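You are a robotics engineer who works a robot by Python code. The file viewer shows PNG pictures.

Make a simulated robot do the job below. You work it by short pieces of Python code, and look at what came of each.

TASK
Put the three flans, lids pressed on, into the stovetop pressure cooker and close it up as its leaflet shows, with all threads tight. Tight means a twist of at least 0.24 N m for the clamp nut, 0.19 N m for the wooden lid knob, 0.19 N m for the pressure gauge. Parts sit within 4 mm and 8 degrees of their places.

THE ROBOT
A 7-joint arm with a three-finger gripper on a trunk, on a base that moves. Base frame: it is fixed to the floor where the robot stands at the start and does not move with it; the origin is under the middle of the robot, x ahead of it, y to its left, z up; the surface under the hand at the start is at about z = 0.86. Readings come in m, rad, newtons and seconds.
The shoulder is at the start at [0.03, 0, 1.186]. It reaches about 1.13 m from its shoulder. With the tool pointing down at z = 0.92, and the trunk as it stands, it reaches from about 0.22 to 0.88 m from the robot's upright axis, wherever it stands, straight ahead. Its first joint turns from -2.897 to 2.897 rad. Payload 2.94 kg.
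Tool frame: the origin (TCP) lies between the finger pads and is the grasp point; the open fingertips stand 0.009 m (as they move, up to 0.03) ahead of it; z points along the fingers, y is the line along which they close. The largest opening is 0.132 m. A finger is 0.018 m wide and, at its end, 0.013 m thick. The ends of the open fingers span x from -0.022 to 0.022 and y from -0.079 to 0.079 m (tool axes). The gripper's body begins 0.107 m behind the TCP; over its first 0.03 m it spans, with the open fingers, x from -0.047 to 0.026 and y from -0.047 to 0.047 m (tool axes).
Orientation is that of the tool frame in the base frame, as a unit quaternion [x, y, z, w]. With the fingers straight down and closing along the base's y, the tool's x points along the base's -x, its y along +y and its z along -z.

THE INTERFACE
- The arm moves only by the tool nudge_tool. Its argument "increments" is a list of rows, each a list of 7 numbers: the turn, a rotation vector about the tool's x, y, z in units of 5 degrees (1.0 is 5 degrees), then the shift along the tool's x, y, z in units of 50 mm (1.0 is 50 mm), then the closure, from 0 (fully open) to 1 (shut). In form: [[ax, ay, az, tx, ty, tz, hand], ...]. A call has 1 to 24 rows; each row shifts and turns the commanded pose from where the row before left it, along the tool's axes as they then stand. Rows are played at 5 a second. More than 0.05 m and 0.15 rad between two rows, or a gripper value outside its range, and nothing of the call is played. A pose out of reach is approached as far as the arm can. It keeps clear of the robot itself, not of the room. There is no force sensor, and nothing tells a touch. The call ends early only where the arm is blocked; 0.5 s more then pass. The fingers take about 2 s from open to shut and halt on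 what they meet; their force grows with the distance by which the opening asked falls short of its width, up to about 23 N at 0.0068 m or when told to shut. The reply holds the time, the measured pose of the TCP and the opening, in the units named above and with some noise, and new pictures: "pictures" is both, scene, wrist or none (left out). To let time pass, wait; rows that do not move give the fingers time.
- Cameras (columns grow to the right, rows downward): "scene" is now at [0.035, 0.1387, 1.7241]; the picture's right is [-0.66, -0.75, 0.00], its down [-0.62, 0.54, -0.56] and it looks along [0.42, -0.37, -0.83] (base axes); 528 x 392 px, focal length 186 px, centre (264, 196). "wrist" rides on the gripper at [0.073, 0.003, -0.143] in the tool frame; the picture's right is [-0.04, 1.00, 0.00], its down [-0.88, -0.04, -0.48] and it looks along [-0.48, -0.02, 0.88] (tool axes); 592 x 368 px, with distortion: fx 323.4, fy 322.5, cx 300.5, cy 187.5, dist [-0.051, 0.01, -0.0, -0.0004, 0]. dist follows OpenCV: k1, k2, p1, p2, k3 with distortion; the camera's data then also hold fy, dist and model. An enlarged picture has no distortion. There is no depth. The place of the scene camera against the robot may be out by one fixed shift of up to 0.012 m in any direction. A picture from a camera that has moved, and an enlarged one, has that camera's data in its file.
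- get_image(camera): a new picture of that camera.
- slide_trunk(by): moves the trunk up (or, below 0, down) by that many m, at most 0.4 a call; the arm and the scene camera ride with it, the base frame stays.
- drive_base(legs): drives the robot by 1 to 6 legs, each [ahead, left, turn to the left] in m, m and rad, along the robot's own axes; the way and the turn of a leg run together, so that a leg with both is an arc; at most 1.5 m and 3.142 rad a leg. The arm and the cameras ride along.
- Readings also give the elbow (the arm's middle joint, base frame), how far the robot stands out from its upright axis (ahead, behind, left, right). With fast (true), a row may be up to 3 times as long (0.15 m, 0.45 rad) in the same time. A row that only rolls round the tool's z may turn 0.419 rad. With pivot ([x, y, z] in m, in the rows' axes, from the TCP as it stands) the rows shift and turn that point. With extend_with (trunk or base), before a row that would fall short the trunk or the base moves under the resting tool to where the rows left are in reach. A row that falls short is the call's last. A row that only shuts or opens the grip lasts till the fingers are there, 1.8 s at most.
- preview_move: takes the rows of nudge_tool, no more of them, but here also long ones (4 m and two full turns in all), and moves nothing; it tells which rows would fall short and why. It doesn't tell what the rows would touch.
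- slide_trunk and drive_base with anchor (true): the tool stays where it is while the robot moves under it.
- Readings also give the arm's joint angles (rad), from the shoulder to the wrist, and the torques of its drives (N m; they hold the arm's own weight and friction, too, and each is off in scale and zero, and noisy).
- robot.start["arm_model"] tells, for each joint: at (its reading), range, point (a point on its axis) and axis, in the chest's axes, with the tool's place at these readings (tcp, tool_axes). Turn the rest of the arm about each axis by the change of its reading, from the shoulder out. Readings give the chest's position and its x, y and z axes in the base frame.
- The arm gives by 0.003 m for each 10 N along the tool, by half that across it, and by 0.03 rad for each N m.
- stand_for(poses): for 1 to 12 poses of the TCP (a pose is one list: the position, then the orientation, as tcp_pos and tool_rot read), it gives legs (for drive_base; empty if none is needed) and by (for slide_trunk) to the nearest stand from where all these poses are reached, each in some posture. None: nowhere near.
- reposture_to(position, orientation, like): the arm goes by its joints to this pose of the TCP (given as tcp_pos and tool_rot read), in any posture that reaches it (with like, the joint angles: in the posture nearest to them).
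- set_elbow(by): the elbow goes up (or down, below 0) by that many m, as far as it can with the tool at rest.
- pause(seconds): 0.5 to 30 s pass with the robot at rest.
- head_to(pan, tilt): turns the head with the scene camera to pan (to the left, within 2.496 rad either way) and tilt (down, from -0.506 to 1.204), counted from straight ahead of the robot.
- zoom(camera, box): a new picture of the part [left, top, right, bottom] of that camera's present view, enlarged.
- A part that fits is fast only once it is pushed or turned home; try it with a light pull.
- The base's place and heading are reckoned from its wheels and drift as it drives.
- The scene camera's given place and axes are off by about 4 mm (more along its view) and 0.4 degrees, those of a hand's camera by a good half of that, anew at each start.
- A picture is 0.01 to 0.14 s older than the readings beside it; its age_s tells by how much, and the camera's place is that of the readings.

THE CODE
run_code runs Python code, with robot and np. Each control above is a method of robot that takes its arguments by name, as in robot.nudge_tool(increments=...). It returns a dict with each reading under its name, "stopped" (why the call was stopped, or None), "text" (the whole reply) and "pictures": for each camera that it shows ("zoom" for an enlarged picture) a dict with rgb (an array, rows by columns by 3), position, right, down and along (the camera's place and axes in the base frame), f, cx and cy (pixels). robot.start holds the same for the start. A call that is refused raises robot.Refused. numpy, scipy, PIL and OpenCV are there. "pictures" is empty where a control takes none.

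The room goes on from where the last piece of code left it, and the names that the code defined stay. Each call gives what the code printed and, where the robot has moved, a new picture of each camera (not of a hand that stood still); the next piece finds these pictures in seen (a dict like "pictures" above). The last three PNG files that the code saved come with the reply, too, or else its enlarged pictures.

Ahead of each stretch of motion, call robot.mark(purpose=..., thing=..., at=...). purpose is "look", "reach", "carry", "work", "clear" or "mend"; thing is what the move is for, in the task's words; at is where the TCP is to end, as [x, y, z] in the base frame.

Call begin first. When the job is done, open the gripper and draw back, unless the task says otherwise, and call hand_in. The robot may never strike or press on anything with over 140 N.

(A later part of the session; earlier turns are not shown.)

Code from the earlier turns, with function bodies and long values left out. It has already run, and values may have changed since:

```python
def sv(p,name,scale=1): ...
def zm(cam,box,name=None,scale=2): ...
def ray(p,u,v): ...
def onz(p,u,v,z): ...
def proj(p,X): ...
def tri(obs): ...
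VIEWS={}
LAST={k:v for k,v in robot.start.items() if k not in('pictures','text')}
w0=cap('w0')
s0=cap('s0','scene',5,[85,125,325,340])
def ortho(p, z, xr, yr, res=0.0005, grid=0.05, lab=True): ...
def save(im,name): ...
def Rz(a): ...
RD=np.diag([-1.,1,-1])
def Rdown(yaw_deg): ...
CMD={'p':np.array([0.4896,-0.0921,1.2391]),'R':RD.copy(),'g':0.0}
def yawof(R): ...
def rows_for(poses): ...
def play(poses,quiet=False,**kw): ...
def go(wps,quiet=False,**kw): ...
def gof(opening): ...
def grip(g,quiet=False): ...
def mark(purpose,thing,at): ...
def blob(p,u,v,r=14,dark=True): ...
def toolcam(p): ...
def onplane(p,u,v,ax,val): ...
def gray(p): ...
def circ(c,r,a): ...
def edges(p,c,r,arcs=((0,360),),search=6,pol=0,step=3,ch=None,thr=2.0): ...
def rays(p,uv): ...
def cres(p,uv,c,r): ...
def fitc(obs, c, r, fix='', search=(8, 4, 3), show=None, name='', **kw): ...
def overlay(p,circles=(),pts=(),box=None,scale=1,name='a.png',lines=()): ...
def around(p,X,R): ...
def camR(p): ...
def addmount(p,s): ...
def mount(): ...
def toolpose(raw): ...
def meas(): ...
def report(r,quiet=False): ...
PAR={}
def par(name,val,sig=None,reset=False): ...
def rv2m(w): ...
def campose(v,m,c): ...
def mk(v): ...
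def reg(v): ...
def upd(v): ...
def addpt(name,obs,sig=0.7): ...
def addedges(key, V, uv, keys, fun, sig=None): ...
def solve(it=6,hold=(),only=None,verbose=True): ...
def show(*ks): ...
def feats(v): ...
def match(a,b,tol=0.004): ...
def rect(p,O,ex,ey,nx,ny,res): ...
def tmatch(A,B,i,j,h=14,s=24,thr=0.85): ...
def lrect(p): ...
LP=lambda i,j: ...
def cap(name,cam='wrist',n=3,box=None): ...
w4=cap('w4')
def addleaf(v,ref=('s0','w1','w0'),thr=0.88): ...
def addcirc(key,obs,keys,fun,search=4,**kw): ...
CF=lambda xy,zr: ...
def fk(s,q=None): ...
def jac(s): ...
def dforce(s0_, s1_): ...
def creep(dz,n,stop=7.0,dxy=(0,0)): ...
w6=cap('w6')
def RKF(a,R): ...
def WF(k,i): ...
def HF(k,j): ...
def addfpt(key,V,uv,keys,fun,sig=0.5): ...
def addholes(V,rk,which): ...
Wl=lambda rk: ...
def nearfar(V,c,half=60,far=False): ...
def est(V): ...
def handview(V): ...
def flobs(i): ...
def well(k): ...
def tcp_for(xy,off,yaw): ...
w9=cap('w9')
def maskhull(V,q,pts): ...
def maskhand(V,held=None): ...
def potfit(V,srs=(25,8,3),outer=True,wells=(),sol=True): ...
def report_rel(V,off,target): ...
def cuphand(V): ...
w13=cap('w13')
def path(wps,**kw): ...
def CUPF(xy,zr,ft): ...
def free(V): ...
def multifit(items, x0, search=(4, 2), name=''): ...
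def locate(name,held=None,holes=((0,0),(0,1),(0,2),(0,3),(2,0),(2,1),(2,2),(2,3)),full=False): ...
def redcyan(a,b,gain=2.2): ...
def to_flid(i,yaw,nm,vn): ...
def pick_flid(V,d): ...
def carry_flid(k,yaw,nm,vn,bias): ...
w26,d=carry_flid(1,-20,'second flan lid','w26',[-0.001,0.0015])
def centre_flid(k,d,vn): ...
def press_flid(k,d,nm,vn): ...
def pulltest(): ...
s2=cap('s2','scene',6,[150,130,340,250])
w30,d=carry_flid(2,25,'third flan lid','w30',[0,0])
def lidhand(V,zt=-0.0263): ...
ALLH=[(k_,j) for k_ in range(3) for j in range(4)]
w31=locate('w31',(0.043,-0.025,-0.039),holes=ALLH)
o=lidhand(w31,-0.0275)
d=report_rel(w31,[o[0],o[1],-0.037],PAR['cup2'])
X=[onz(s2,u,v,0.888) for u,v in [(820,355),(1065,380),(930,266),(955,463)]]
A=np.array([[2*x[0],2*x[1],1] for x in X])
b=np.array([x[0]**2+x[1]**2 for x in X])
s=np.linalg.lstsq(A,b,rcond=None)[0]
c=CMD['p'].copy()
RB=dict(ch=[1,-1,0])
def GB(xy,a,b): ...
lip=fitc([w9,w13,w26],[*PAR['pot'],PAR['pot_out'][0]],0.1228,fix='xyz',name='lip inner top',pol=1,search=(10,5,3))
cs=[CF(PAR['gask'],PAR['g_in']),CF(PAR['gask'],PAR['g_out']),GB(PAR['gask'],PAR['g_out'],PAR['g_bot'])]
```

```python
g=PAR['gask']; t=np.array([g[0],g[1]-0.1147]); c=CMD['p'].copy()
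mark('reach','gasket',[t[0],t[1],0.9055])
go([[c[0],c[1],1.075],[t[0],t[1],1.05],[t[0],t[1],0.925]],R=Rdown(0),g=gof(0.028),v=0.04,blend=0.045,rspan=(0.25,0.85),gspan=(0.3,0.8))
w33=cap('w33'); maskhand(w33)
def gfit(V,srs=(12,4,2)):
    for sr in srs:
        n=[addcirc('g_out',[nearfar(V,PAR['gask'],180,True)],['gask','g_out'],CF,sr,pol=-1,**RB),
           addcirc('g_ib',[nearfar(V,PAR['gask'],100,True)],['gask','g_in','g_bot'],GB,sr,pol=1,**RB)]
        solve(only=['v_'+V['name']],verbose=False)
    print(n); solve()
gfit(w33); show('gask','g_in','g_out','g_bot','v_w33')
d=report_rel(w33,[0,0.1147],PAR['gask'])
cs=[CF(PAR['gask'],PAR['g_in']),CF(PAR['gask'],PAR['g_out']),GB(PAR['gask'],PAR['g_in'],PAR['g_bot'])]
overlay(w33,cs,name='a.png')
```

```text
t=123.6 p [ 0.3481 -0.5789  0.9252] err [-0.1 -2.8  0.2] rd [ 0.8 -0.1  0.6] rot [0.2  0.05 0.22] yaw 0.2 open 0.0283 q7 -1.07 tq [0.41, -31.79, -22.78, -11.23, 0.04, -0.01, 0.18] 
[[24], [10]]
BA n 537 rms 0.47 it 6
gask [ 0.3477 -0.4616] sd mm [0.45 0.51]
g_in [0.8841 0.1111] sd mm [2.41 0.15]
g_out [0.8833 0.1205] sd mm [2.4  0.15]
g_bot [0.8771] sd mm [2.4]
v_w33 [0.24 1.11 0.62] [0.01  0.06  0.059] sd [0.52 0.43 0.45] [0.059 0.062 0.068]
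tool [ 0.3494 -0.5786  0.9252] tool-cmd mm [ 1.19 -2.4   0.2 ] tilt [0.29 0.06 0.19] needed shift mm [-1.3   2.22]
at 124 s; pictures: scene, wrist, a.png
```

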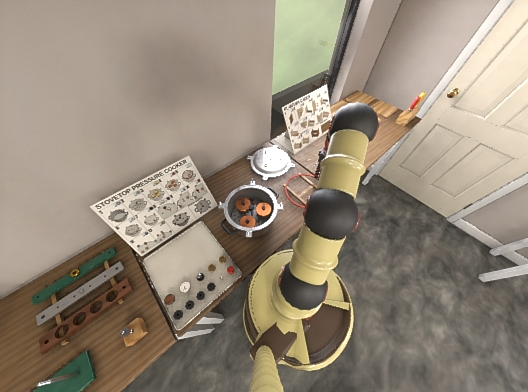

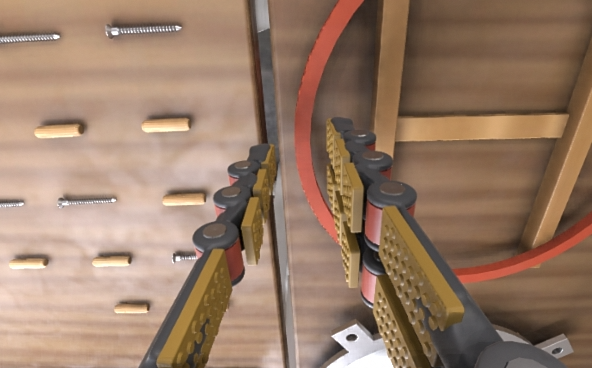

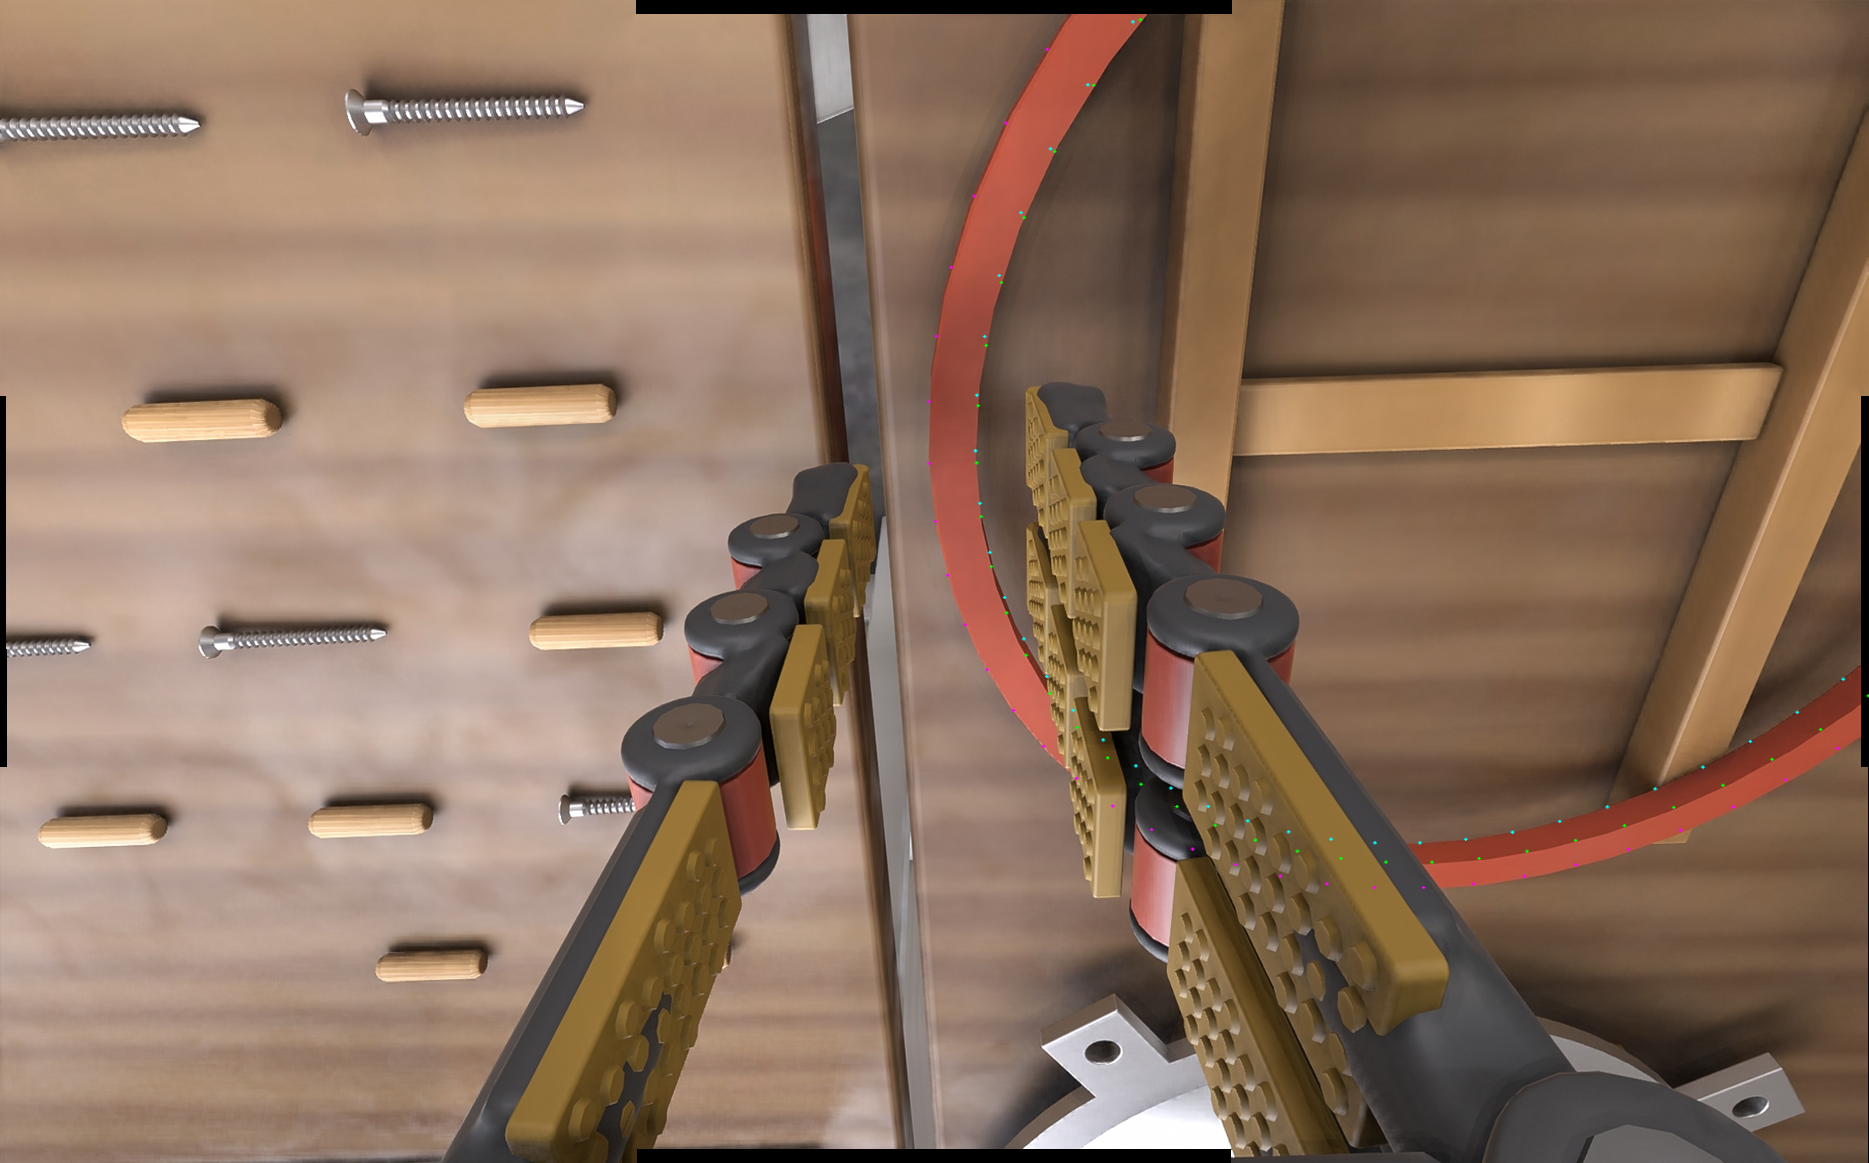

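```python
s3=cap('s3','scene',6,[207,175,295,240]); 
overlay(s3,[[*well(k)[:2],0.928,0.0374] for k in range(3)],scale=2,name='b.png')
c=CMD['p']+[d[0]*0.5,d[1]*0.6,0]; c[2]=0.9048
play(path([c],v=0.01,g=gof(0.022)))
V=cap('w34'); maskhand(V); gfit(V); d=report_rel(V,[0,0.1147],PAR['gask'])
overlay(V,cs,name='a.png')
```

```text
t=125.6 p [ 0.3488 -0.5763  0.9046] err [ 1.2 -1.5 -0.2] rd [-1.4  1.2  0.3] rot [ 0.23 -0.05  0.1 ] yaw 0.1 open 0.0226 q7 -1.08 tq [0.37, -32.32, -22.21, -11.24, -0.12, -0.07, 0.27] 
[[24], [7]]
BA n 543 rms 0.47 it 6
tool [ 0.3482 -0.5757  0.9042] tool-cmd mm [ 0.64 -0.91 -0.61] tilt [0.36 0.01 0.11] needed shift mm [-0.18 -0.62]
at 126 s; pictures: scene, wrist, b.png, a.png
```

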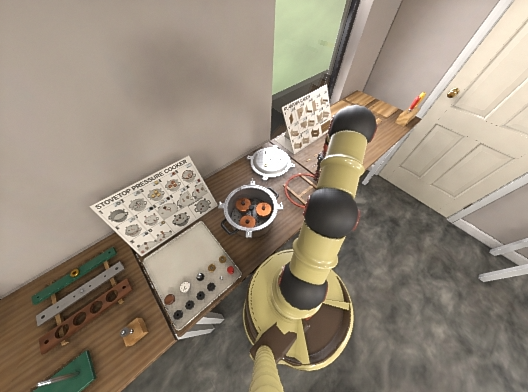

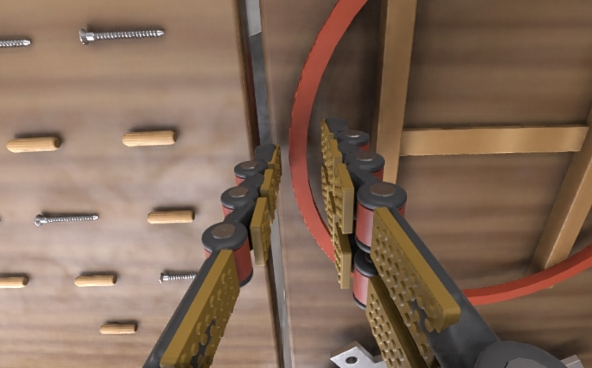

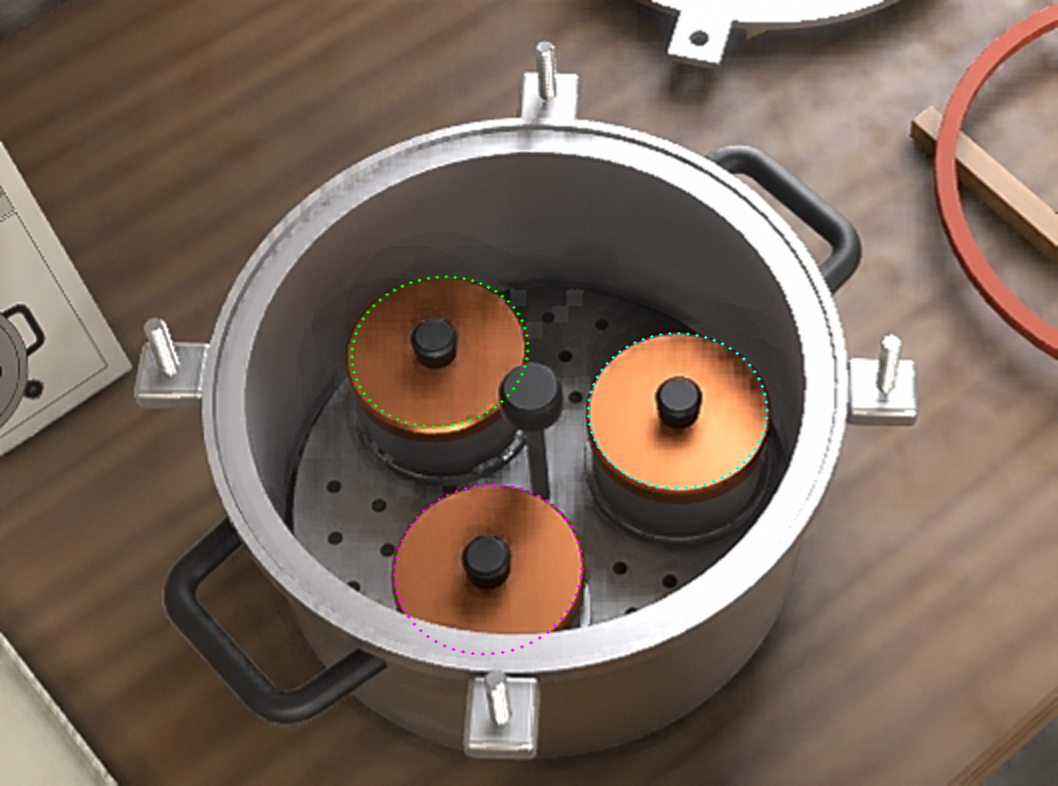

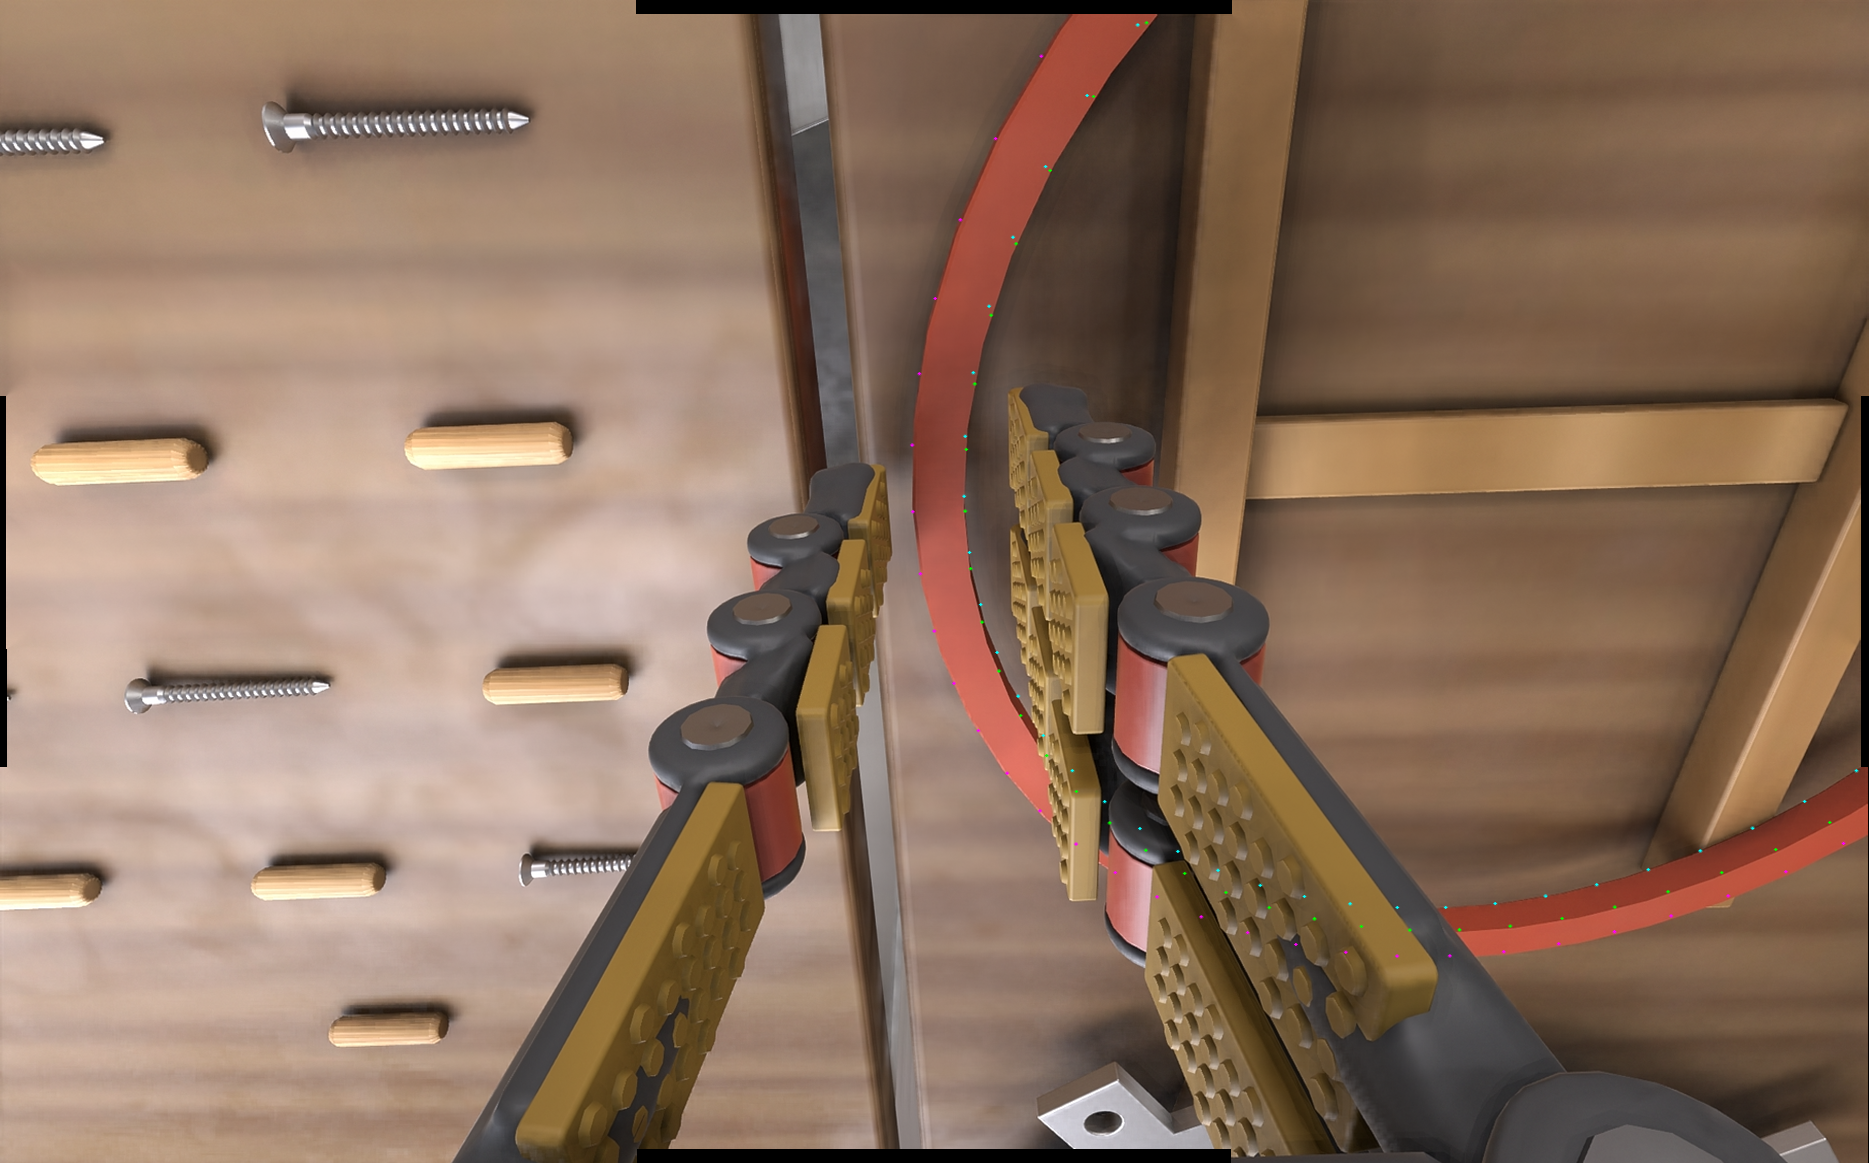

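```python
grip(1.0)
w35=cap('w35')
mark('carry','gasket',[PAR['pot'][0],PAR['pot'][1]-0.1147,1.01])
c=CMD['p'].copy(); go([[c[0],c[1],0.945]],v=0.015)
w36=cap('w36')
save(redcyan(w35,w36,1.2),'a.png')
```

```text
t=126.8 p [ 0.3484 -0.5762  0.9044] err [ 0.8 -1.4 -0.4] rd [-1.3  1.2  0.4] rot [0.28 0.02 0.08] yaw 0.1 open 0.0112 q7 -1.07 tq [1.05, -32.08, -22.44, -11.61, -0.16, 0.18, 0.28] 
t=128.2 p [ 0.3482 -0.5755  0.9447] err [ 0.6 -0.7 -0.3] rd [ 0.2  1.3 -1.4] rot [ 0.22 -0.02  0.21] yaw 0.2 open 0.0112 q7 -1.07 tq [0.68, -32.39, -22.32, -11.52, -0.12, 0.02, 0.2]
at 128 s; pictures: scene, wrist, a.png
```

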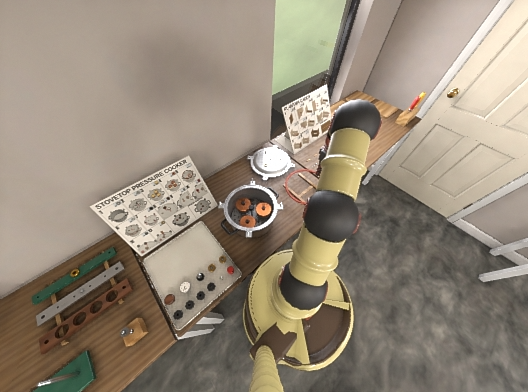

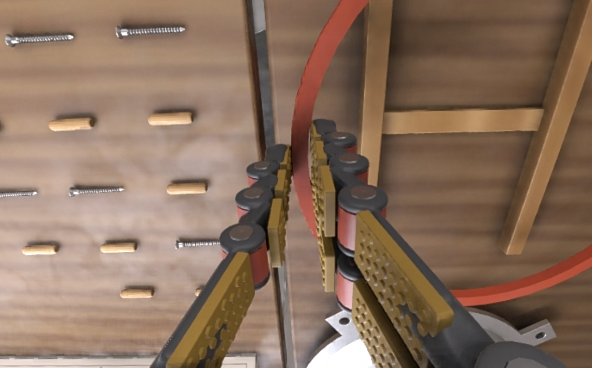

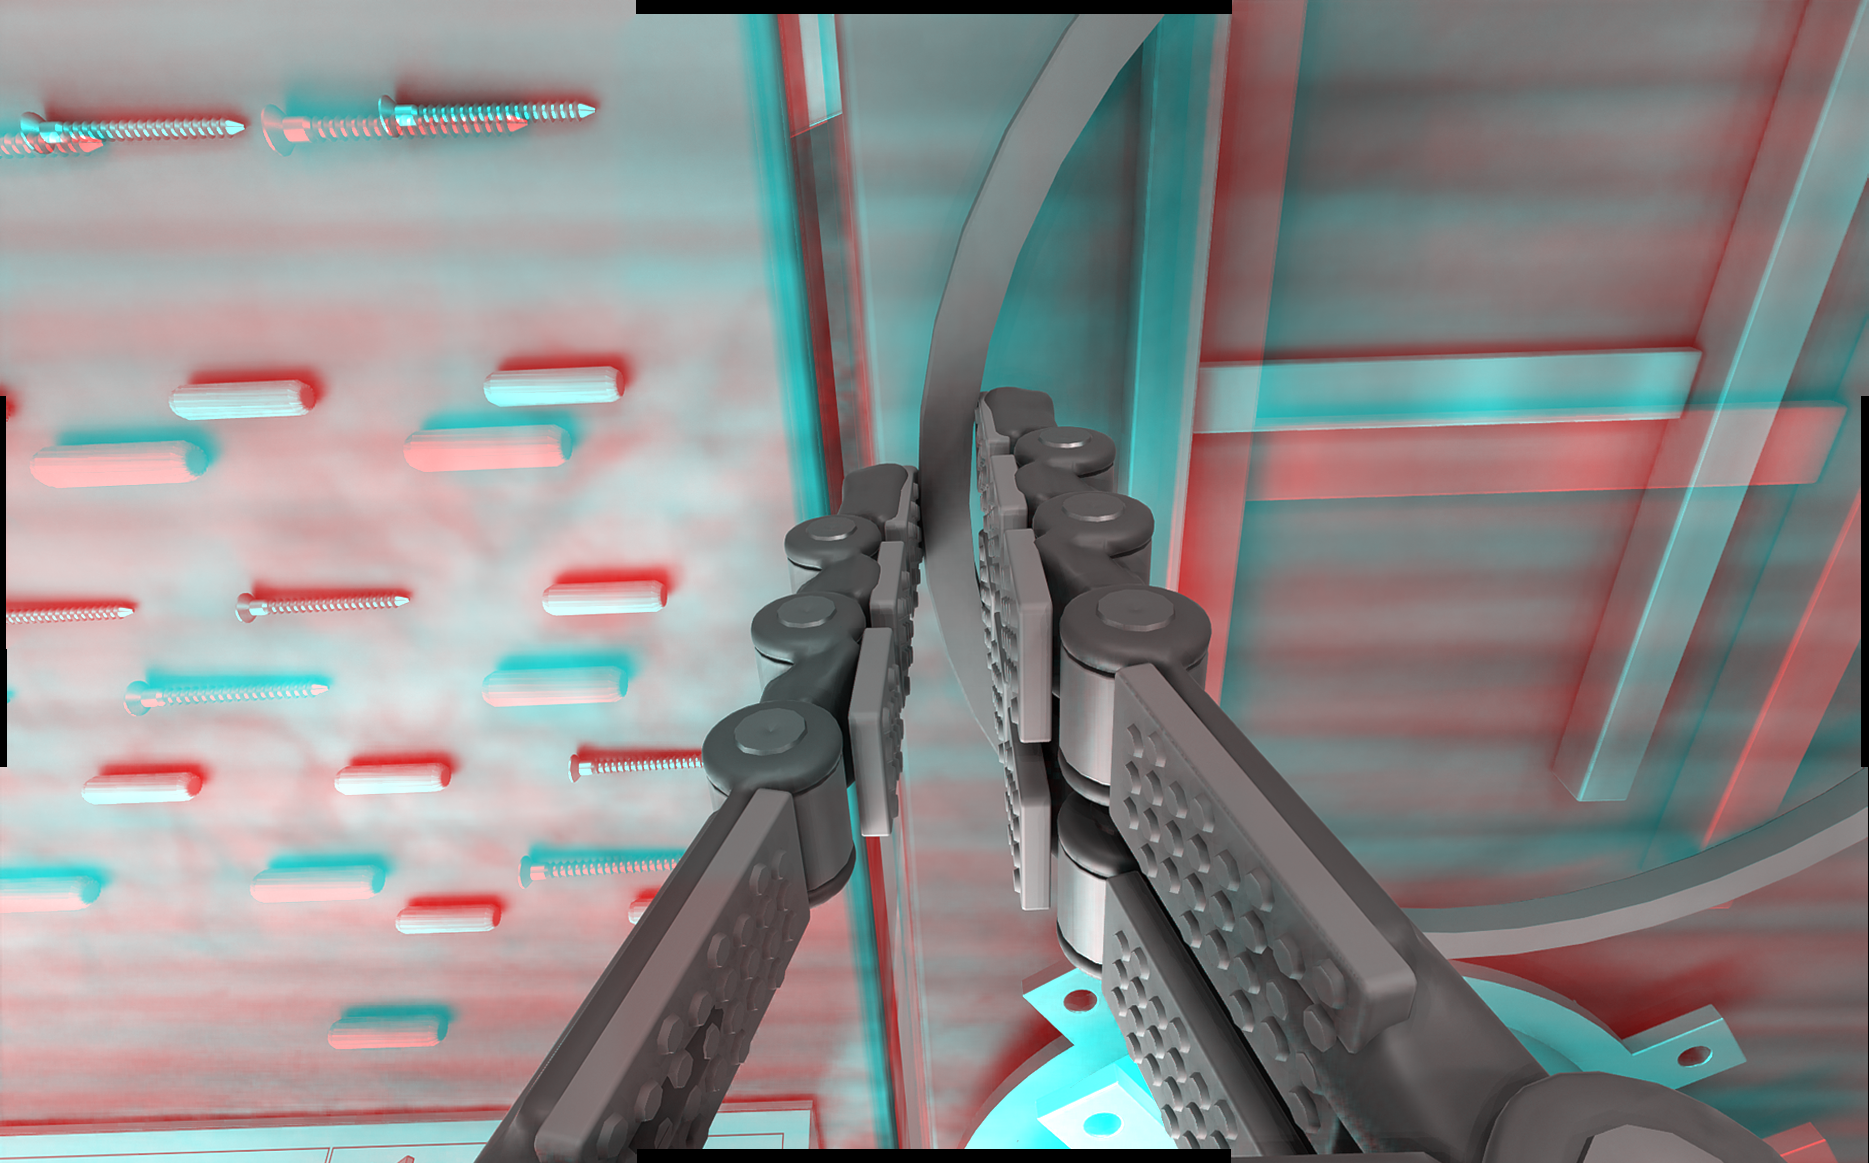

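```python
ZG=PAR['g_out'][0]-est(w34)[0][2] if 'w34' in globals() else PAR['g_out'][0]-est(VIEWS['w34'])[0][2]
def gaskhand(V,x0=(0,0.1155)):
    maskhand(V); h=handview(V)
    return multifit([(h,((-130,-20),(10,35)),ZG,0.1205,dict(pol=-1,**RB)),(h,((-60,40),),ZG-0.0062,0.1111,dict(pol=1,**RB)),(h,((-130,-100),),ZG+0.0008,0.1111,dict(pol=1,**RB))],x0,search=(10,4,2),name='gasket in hand')
o=gaskhand(w36); print(ZG)
t=tcp_for(PAR['pot'],o,0)+[0,0.001]; c=CMD['p'].copy()
go([[c[0],c[1],1.085],[t[0],t[1],1.085],[t[0],t[1],1.017]],v=0.035,blend=0.035)
w37=cap('w37'); o=gaskhand(w37,o)
h=handview(w37); a=np.linspace(0,6.283,73)
for i in range(72): maskhull(w37,h,np.vstack([circ([o[0],o[1],z],r,a[i:i+2]) for z in(ZG+0.001,ZG-0.007) for r in(0.110,0.1215)]))
potfit(w37,srs=(12,5,3)); d=report_rel(w37,[o[0],o[1],ZG],PAR['pot'])
overlay(w37,[CF(PAR['pot'],PAR['pot_in']),CF(PAR['pot'],PAR['pot_out'])],name='a.png')
s4=cap('s4','scene',6,[207,175,295,240]); sv(s4,'b.png',2)
```

```text
gasket in hand [  0.   114.88] n [15, 0, 8] med 0.62 inl 0.83
-0.020622079847136154
t=132.2 p [ 0.4211 -0.2369  1.0195] err [-0.3  0.1  2.5] rd [-0.8 -0.7  0.5] rot [ 0.18 -0.04  0.16] yaw 0.2 open 0.0112 q7 -0.56 tq [0.3, -19.37, -19.31, -10.68, 0.03, 0.13, 0.36] 
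gasket in hand [ -0.13 114.88] n [15, 0, 7] med 0.62 inl 0.77
[8, 13]
BA n 549 rms 0.48 it 6
tool [ 0.4206 -0.2379  1.0203] tool-cmd mm [-0.8  -0.93  3.26] tilt [ 0.15 -0.04  0.16] needed shift mm [ 1.27 -0.09]
at 132 s; pictures: scene, wrist, a.png, b.png
```

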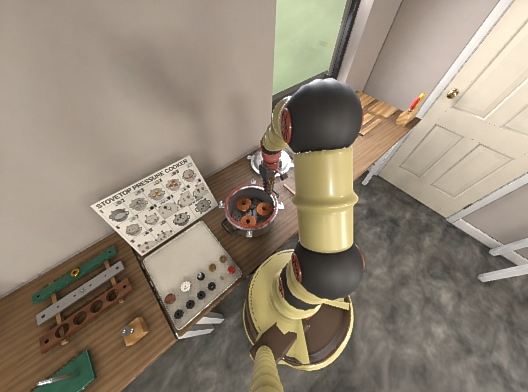

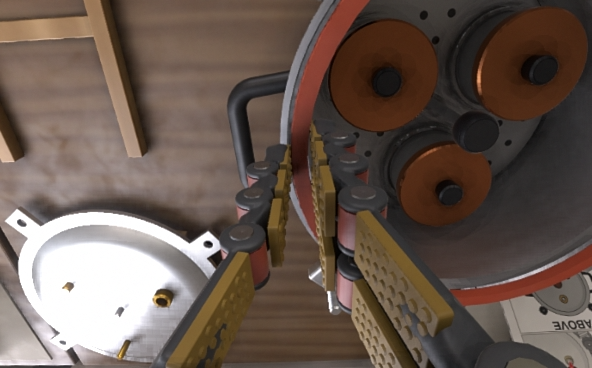

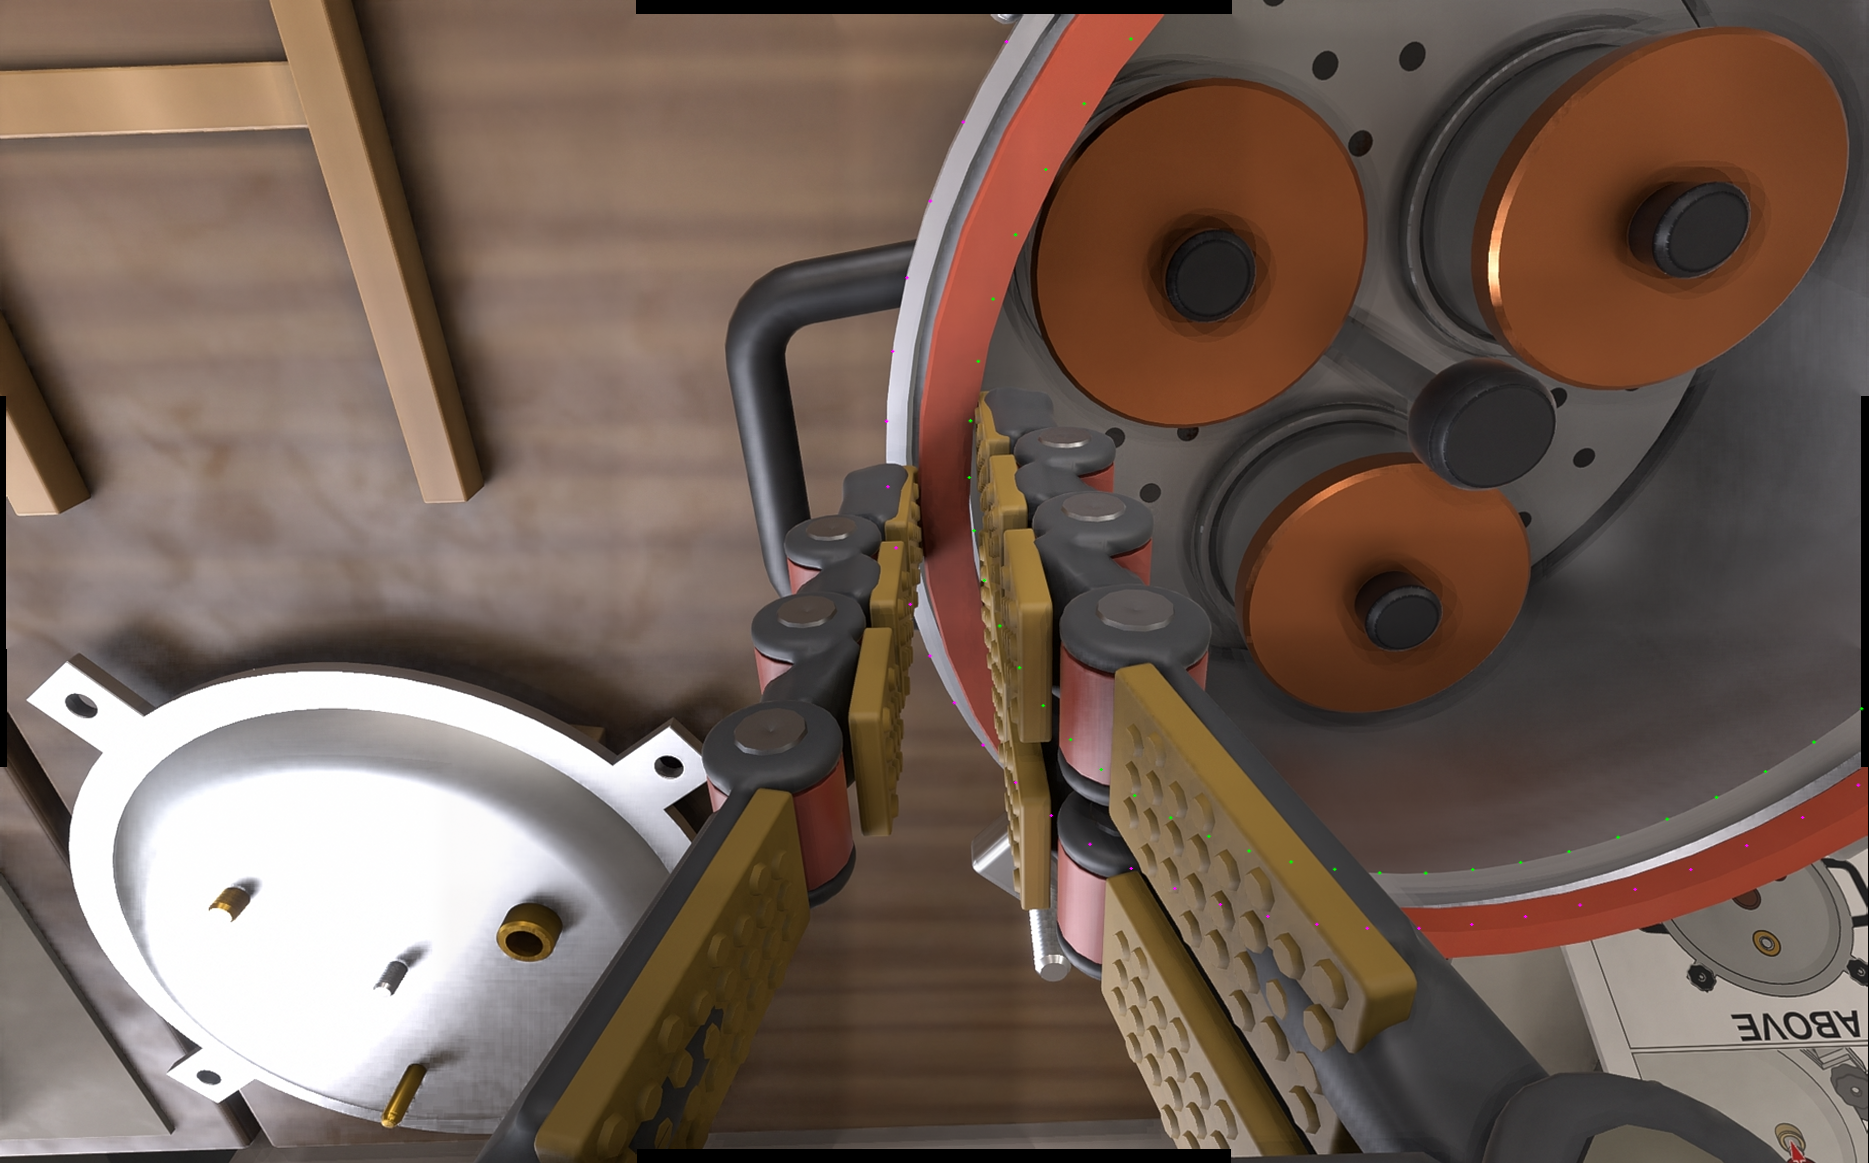

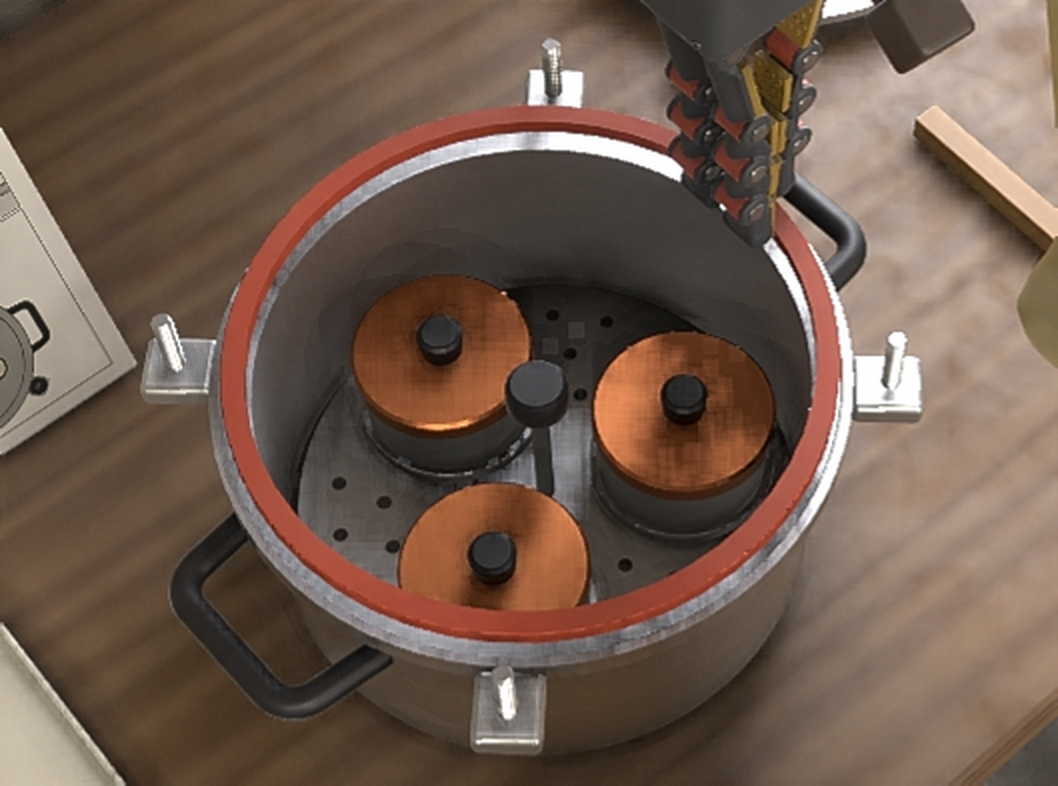

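```python
def gaskhand(V,x0=(0,0.115)):
    h=free(V)
    return multifit([(h,((-130,-55),(5,30)),ZG,0.1205,dict(pol=-1,**RB)),(h,((2,35),),ZG-0.0062,0.1111,dict(pol=1,**RB)),(h,((-130,-100),),ZG+0.0008,0.1111,dict(pol=1,**RB))],x0,search=(6,4,2),name='gasket in hand')
o=gaskhand(w37); d=report_rel(w37,[o[0],o[1],ZG],PAR['pot'])
c=CMD['p']+[d[0]*.8,d[1]*.8,-0.008]; ref=dict(LAST); go([c],v=0.004); print(dforce(ref,LAST))
def loc2(name):
    V=cap(name)
    for sr in (12,5,3):
        n=addcirc('pot_in',[(V,((5,35),))],['pot','pot_in'],CF,sr,pol=1)+addcirc('pot_out',[(V,((-135,-95),))],['pot','pot_out'],CF,sr,pol=-1)
        if sr<10: addholes(V,'rack1',[(1,0),(1,1),(1,2),(2,0),(0,0)])
        solve(only=['v_'+name],verbose=False)
    print(n); return V
w38=loc2('w38'); o=gaskhand(w38); d=report_rel(w38,[o[0],o[1],ZG],PAR['pot'])
overlay(w38,[CF(PAR['pot'],PAR['pot_in']),CF(PAR['pot'],PAR['pot_out'])],box=[800,0,1869,1000],name='a.png')
s4=cap('s4','scene',6,[207,175,295,240]); sv(s4,'b.png',2)
```

```text
gasket in hand [ -1.18 115.26] n [24, 6, 4] med 0.94 inl 0.62
tool [ 0.4206 -0.2379  1.0203] tool-cmd mm [-0.8  -0.93  3.26] tilt [ 0.15 -0.04  0.16] needed shift mm [ 2.33 -0.47]
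t=133.5 p [ 0.4228 -0.2373  1.0096] err [-0.5  0.1  0.6] rd [ 0.5  0.1 -0. ] rot [0.22 0.04 0.21] yaw 0.2 open 0.0112 q7 -0.55 tq [0.11, -19.73, -19.21, -10.93, -0.08, -0.02, 0.21] 
[-0.4356  0.2225  0.162 ]
code10:9: RuntimeWarning: divide by zero encountered in divide
  w=np.clip(((bg-a)/(bg-fg)-0.3)/0.4,0,1)*(d<=r)
code10:9: RuntimeWarning: invalid value encountered in divide
  w=np.clip(((bg-a)/(bg-fg)-0.3)/0.4,0,1)*(d<=r)
Traceback (most recent call last):
  File "code63", line 14, in <module>
    w38=loc2('w38'); o=gaskhand(w38); d=report_rel(w38,[o[0],o[1],ZG],PAR['pot'])
  File "code63", line 11, in loc2
    if sr<10: addholes(V,'rack1',[(1,0),(1,1),(1,2),(2,0),(0,0)])
              ~~~~~~~~^^^^^^^^^^^^^^^^^^^^^^^^^^^^^^^^^^^^^^^^^^^
  File "code23", line 18, in addholes
    b=blob(V,*u,rad);
  File "code10", line 5, in blob
    x0,y0=int(round(u))-r,int(round(v))-r; a=g[y0:y0+2*r+1,x0:x0+2*r+1]
              ~~~~~^^^
ValueError: cannot convert float NaN to integer
at 134 s; pictures: scene, wrist, 812_zoom.png, 813_zoom.png, 814_zoom.png
```

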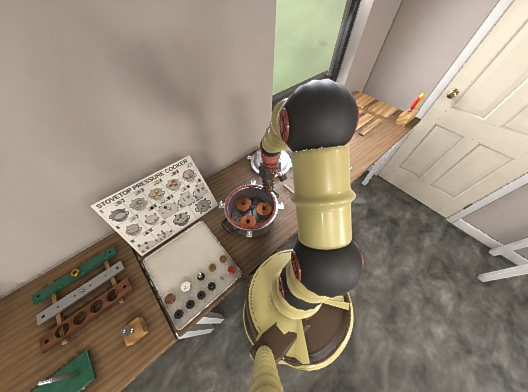

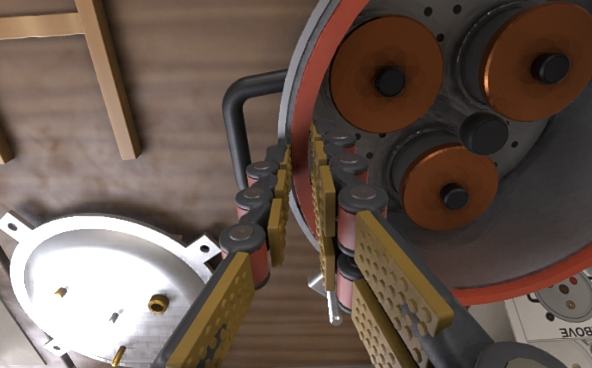

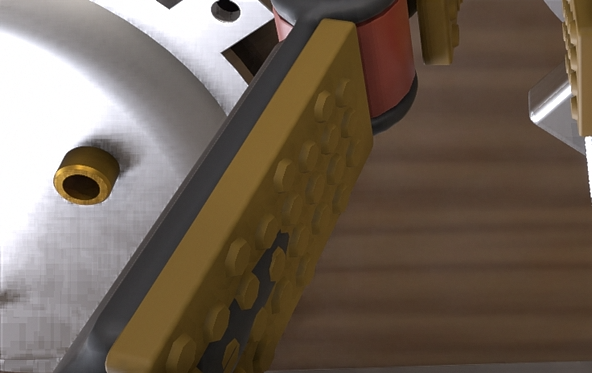

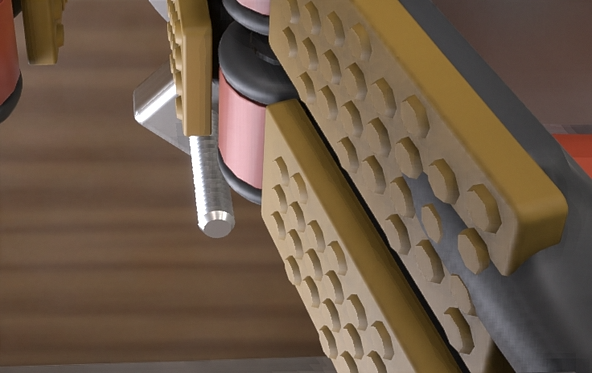

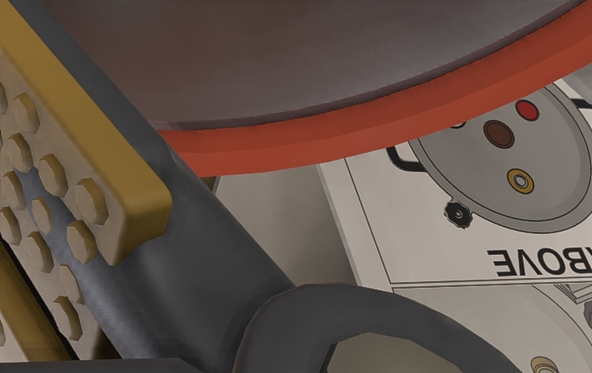

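```python
_blob=blob
def blob(p,u,v,r=14,dark=True):
    try:
        with np.errstate(all='ignore'): b=_blob(p,u,v,r,dark)
        return b if np.all(np.isfinite(b)) else (-999.,-999.)
    except Exception: return (-999.,-999.)
w38=VIEWS['w38']
for sr in (12,5,3):
    n=addcirc('pot_in',[(w38,((5,35),))],['pot','pot_in'],CF,sr,pol=1)+addcirc('pot_out',[(w38,((-135,-95),))],['pot','pot_out'],CF,sr,pol=-1)
    if sr<10: addholes(w38,'rack1',[(1,0),(1,1),(1,2)])
    solve(only=['v_w38'],verbose=False)
print(n); o=gaskhand(w38); d=report_rel(w38,[o[0],o[1],ZG],PAR['pot'])
p,R=est(w38); gc=p+R@RD@np.array([o[0],o[1],ZG])
overlay(w38,[CF(PAR['pot'],PAR['pot_in']),CF(PAR['pot'],PAR['pot_out']),[*gc,0.1205],[gc[0],gc[1],gc[2]-0.0062,0.1111]],box=[800,0,1869,1000],name='a.png',scale=1.5)
s4=cap('s4','scene',6,[207,175,295,240])
for sr in(5,3):
    addcirc('pot_in',[(s4,((-70,20),))],['pot','pot_in'],CF,sr,pol=1); addholes(s4,'rack1',[(0,1),(0,2),(0,3),(2,0),(2,1),(2,2)])
    solve(only=['v_s4'],verbose=False)
gs=multifit([(s4,((-70,30),),gc[2],0.1205,dict(pol=-1,**RB)),(s4,((100,200),),gc[2]+0.0008,0.1111,dict(pol=1,**RB)),(s4,((110,190),),gc[2]-0.0062,0.1205,dict(pol=-1,**RB))],gc[:2]); print(gc,PAR['pot'])
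overlay(s4,[CF(PAR['pot'],PAR['pot_out']),[*gc,0.1205]],scale=2.5,name='b.png')
```

```text
[10, 11]
gasket in hand [  0.14 114.93] n [23, 0, 10] med 0.61 inl 0.85
tool [ 0.423  -0.2373  1.0067] tool-cmd mm [-0.3   0.04 -2.33] tilt [0.4  0.14 0.1 ] needed shift mm [-1.41 -0.83]
miss s4 2 2
miss s4 2 2
 [ 421.68 -121.89] n [33, 34, 24] med 0.18 inl 0.98
[ 0.4229 -0.1222  0.9869] [ 0.4215 -0.1231]
at 134 s; pictures: a.png, b.png
```

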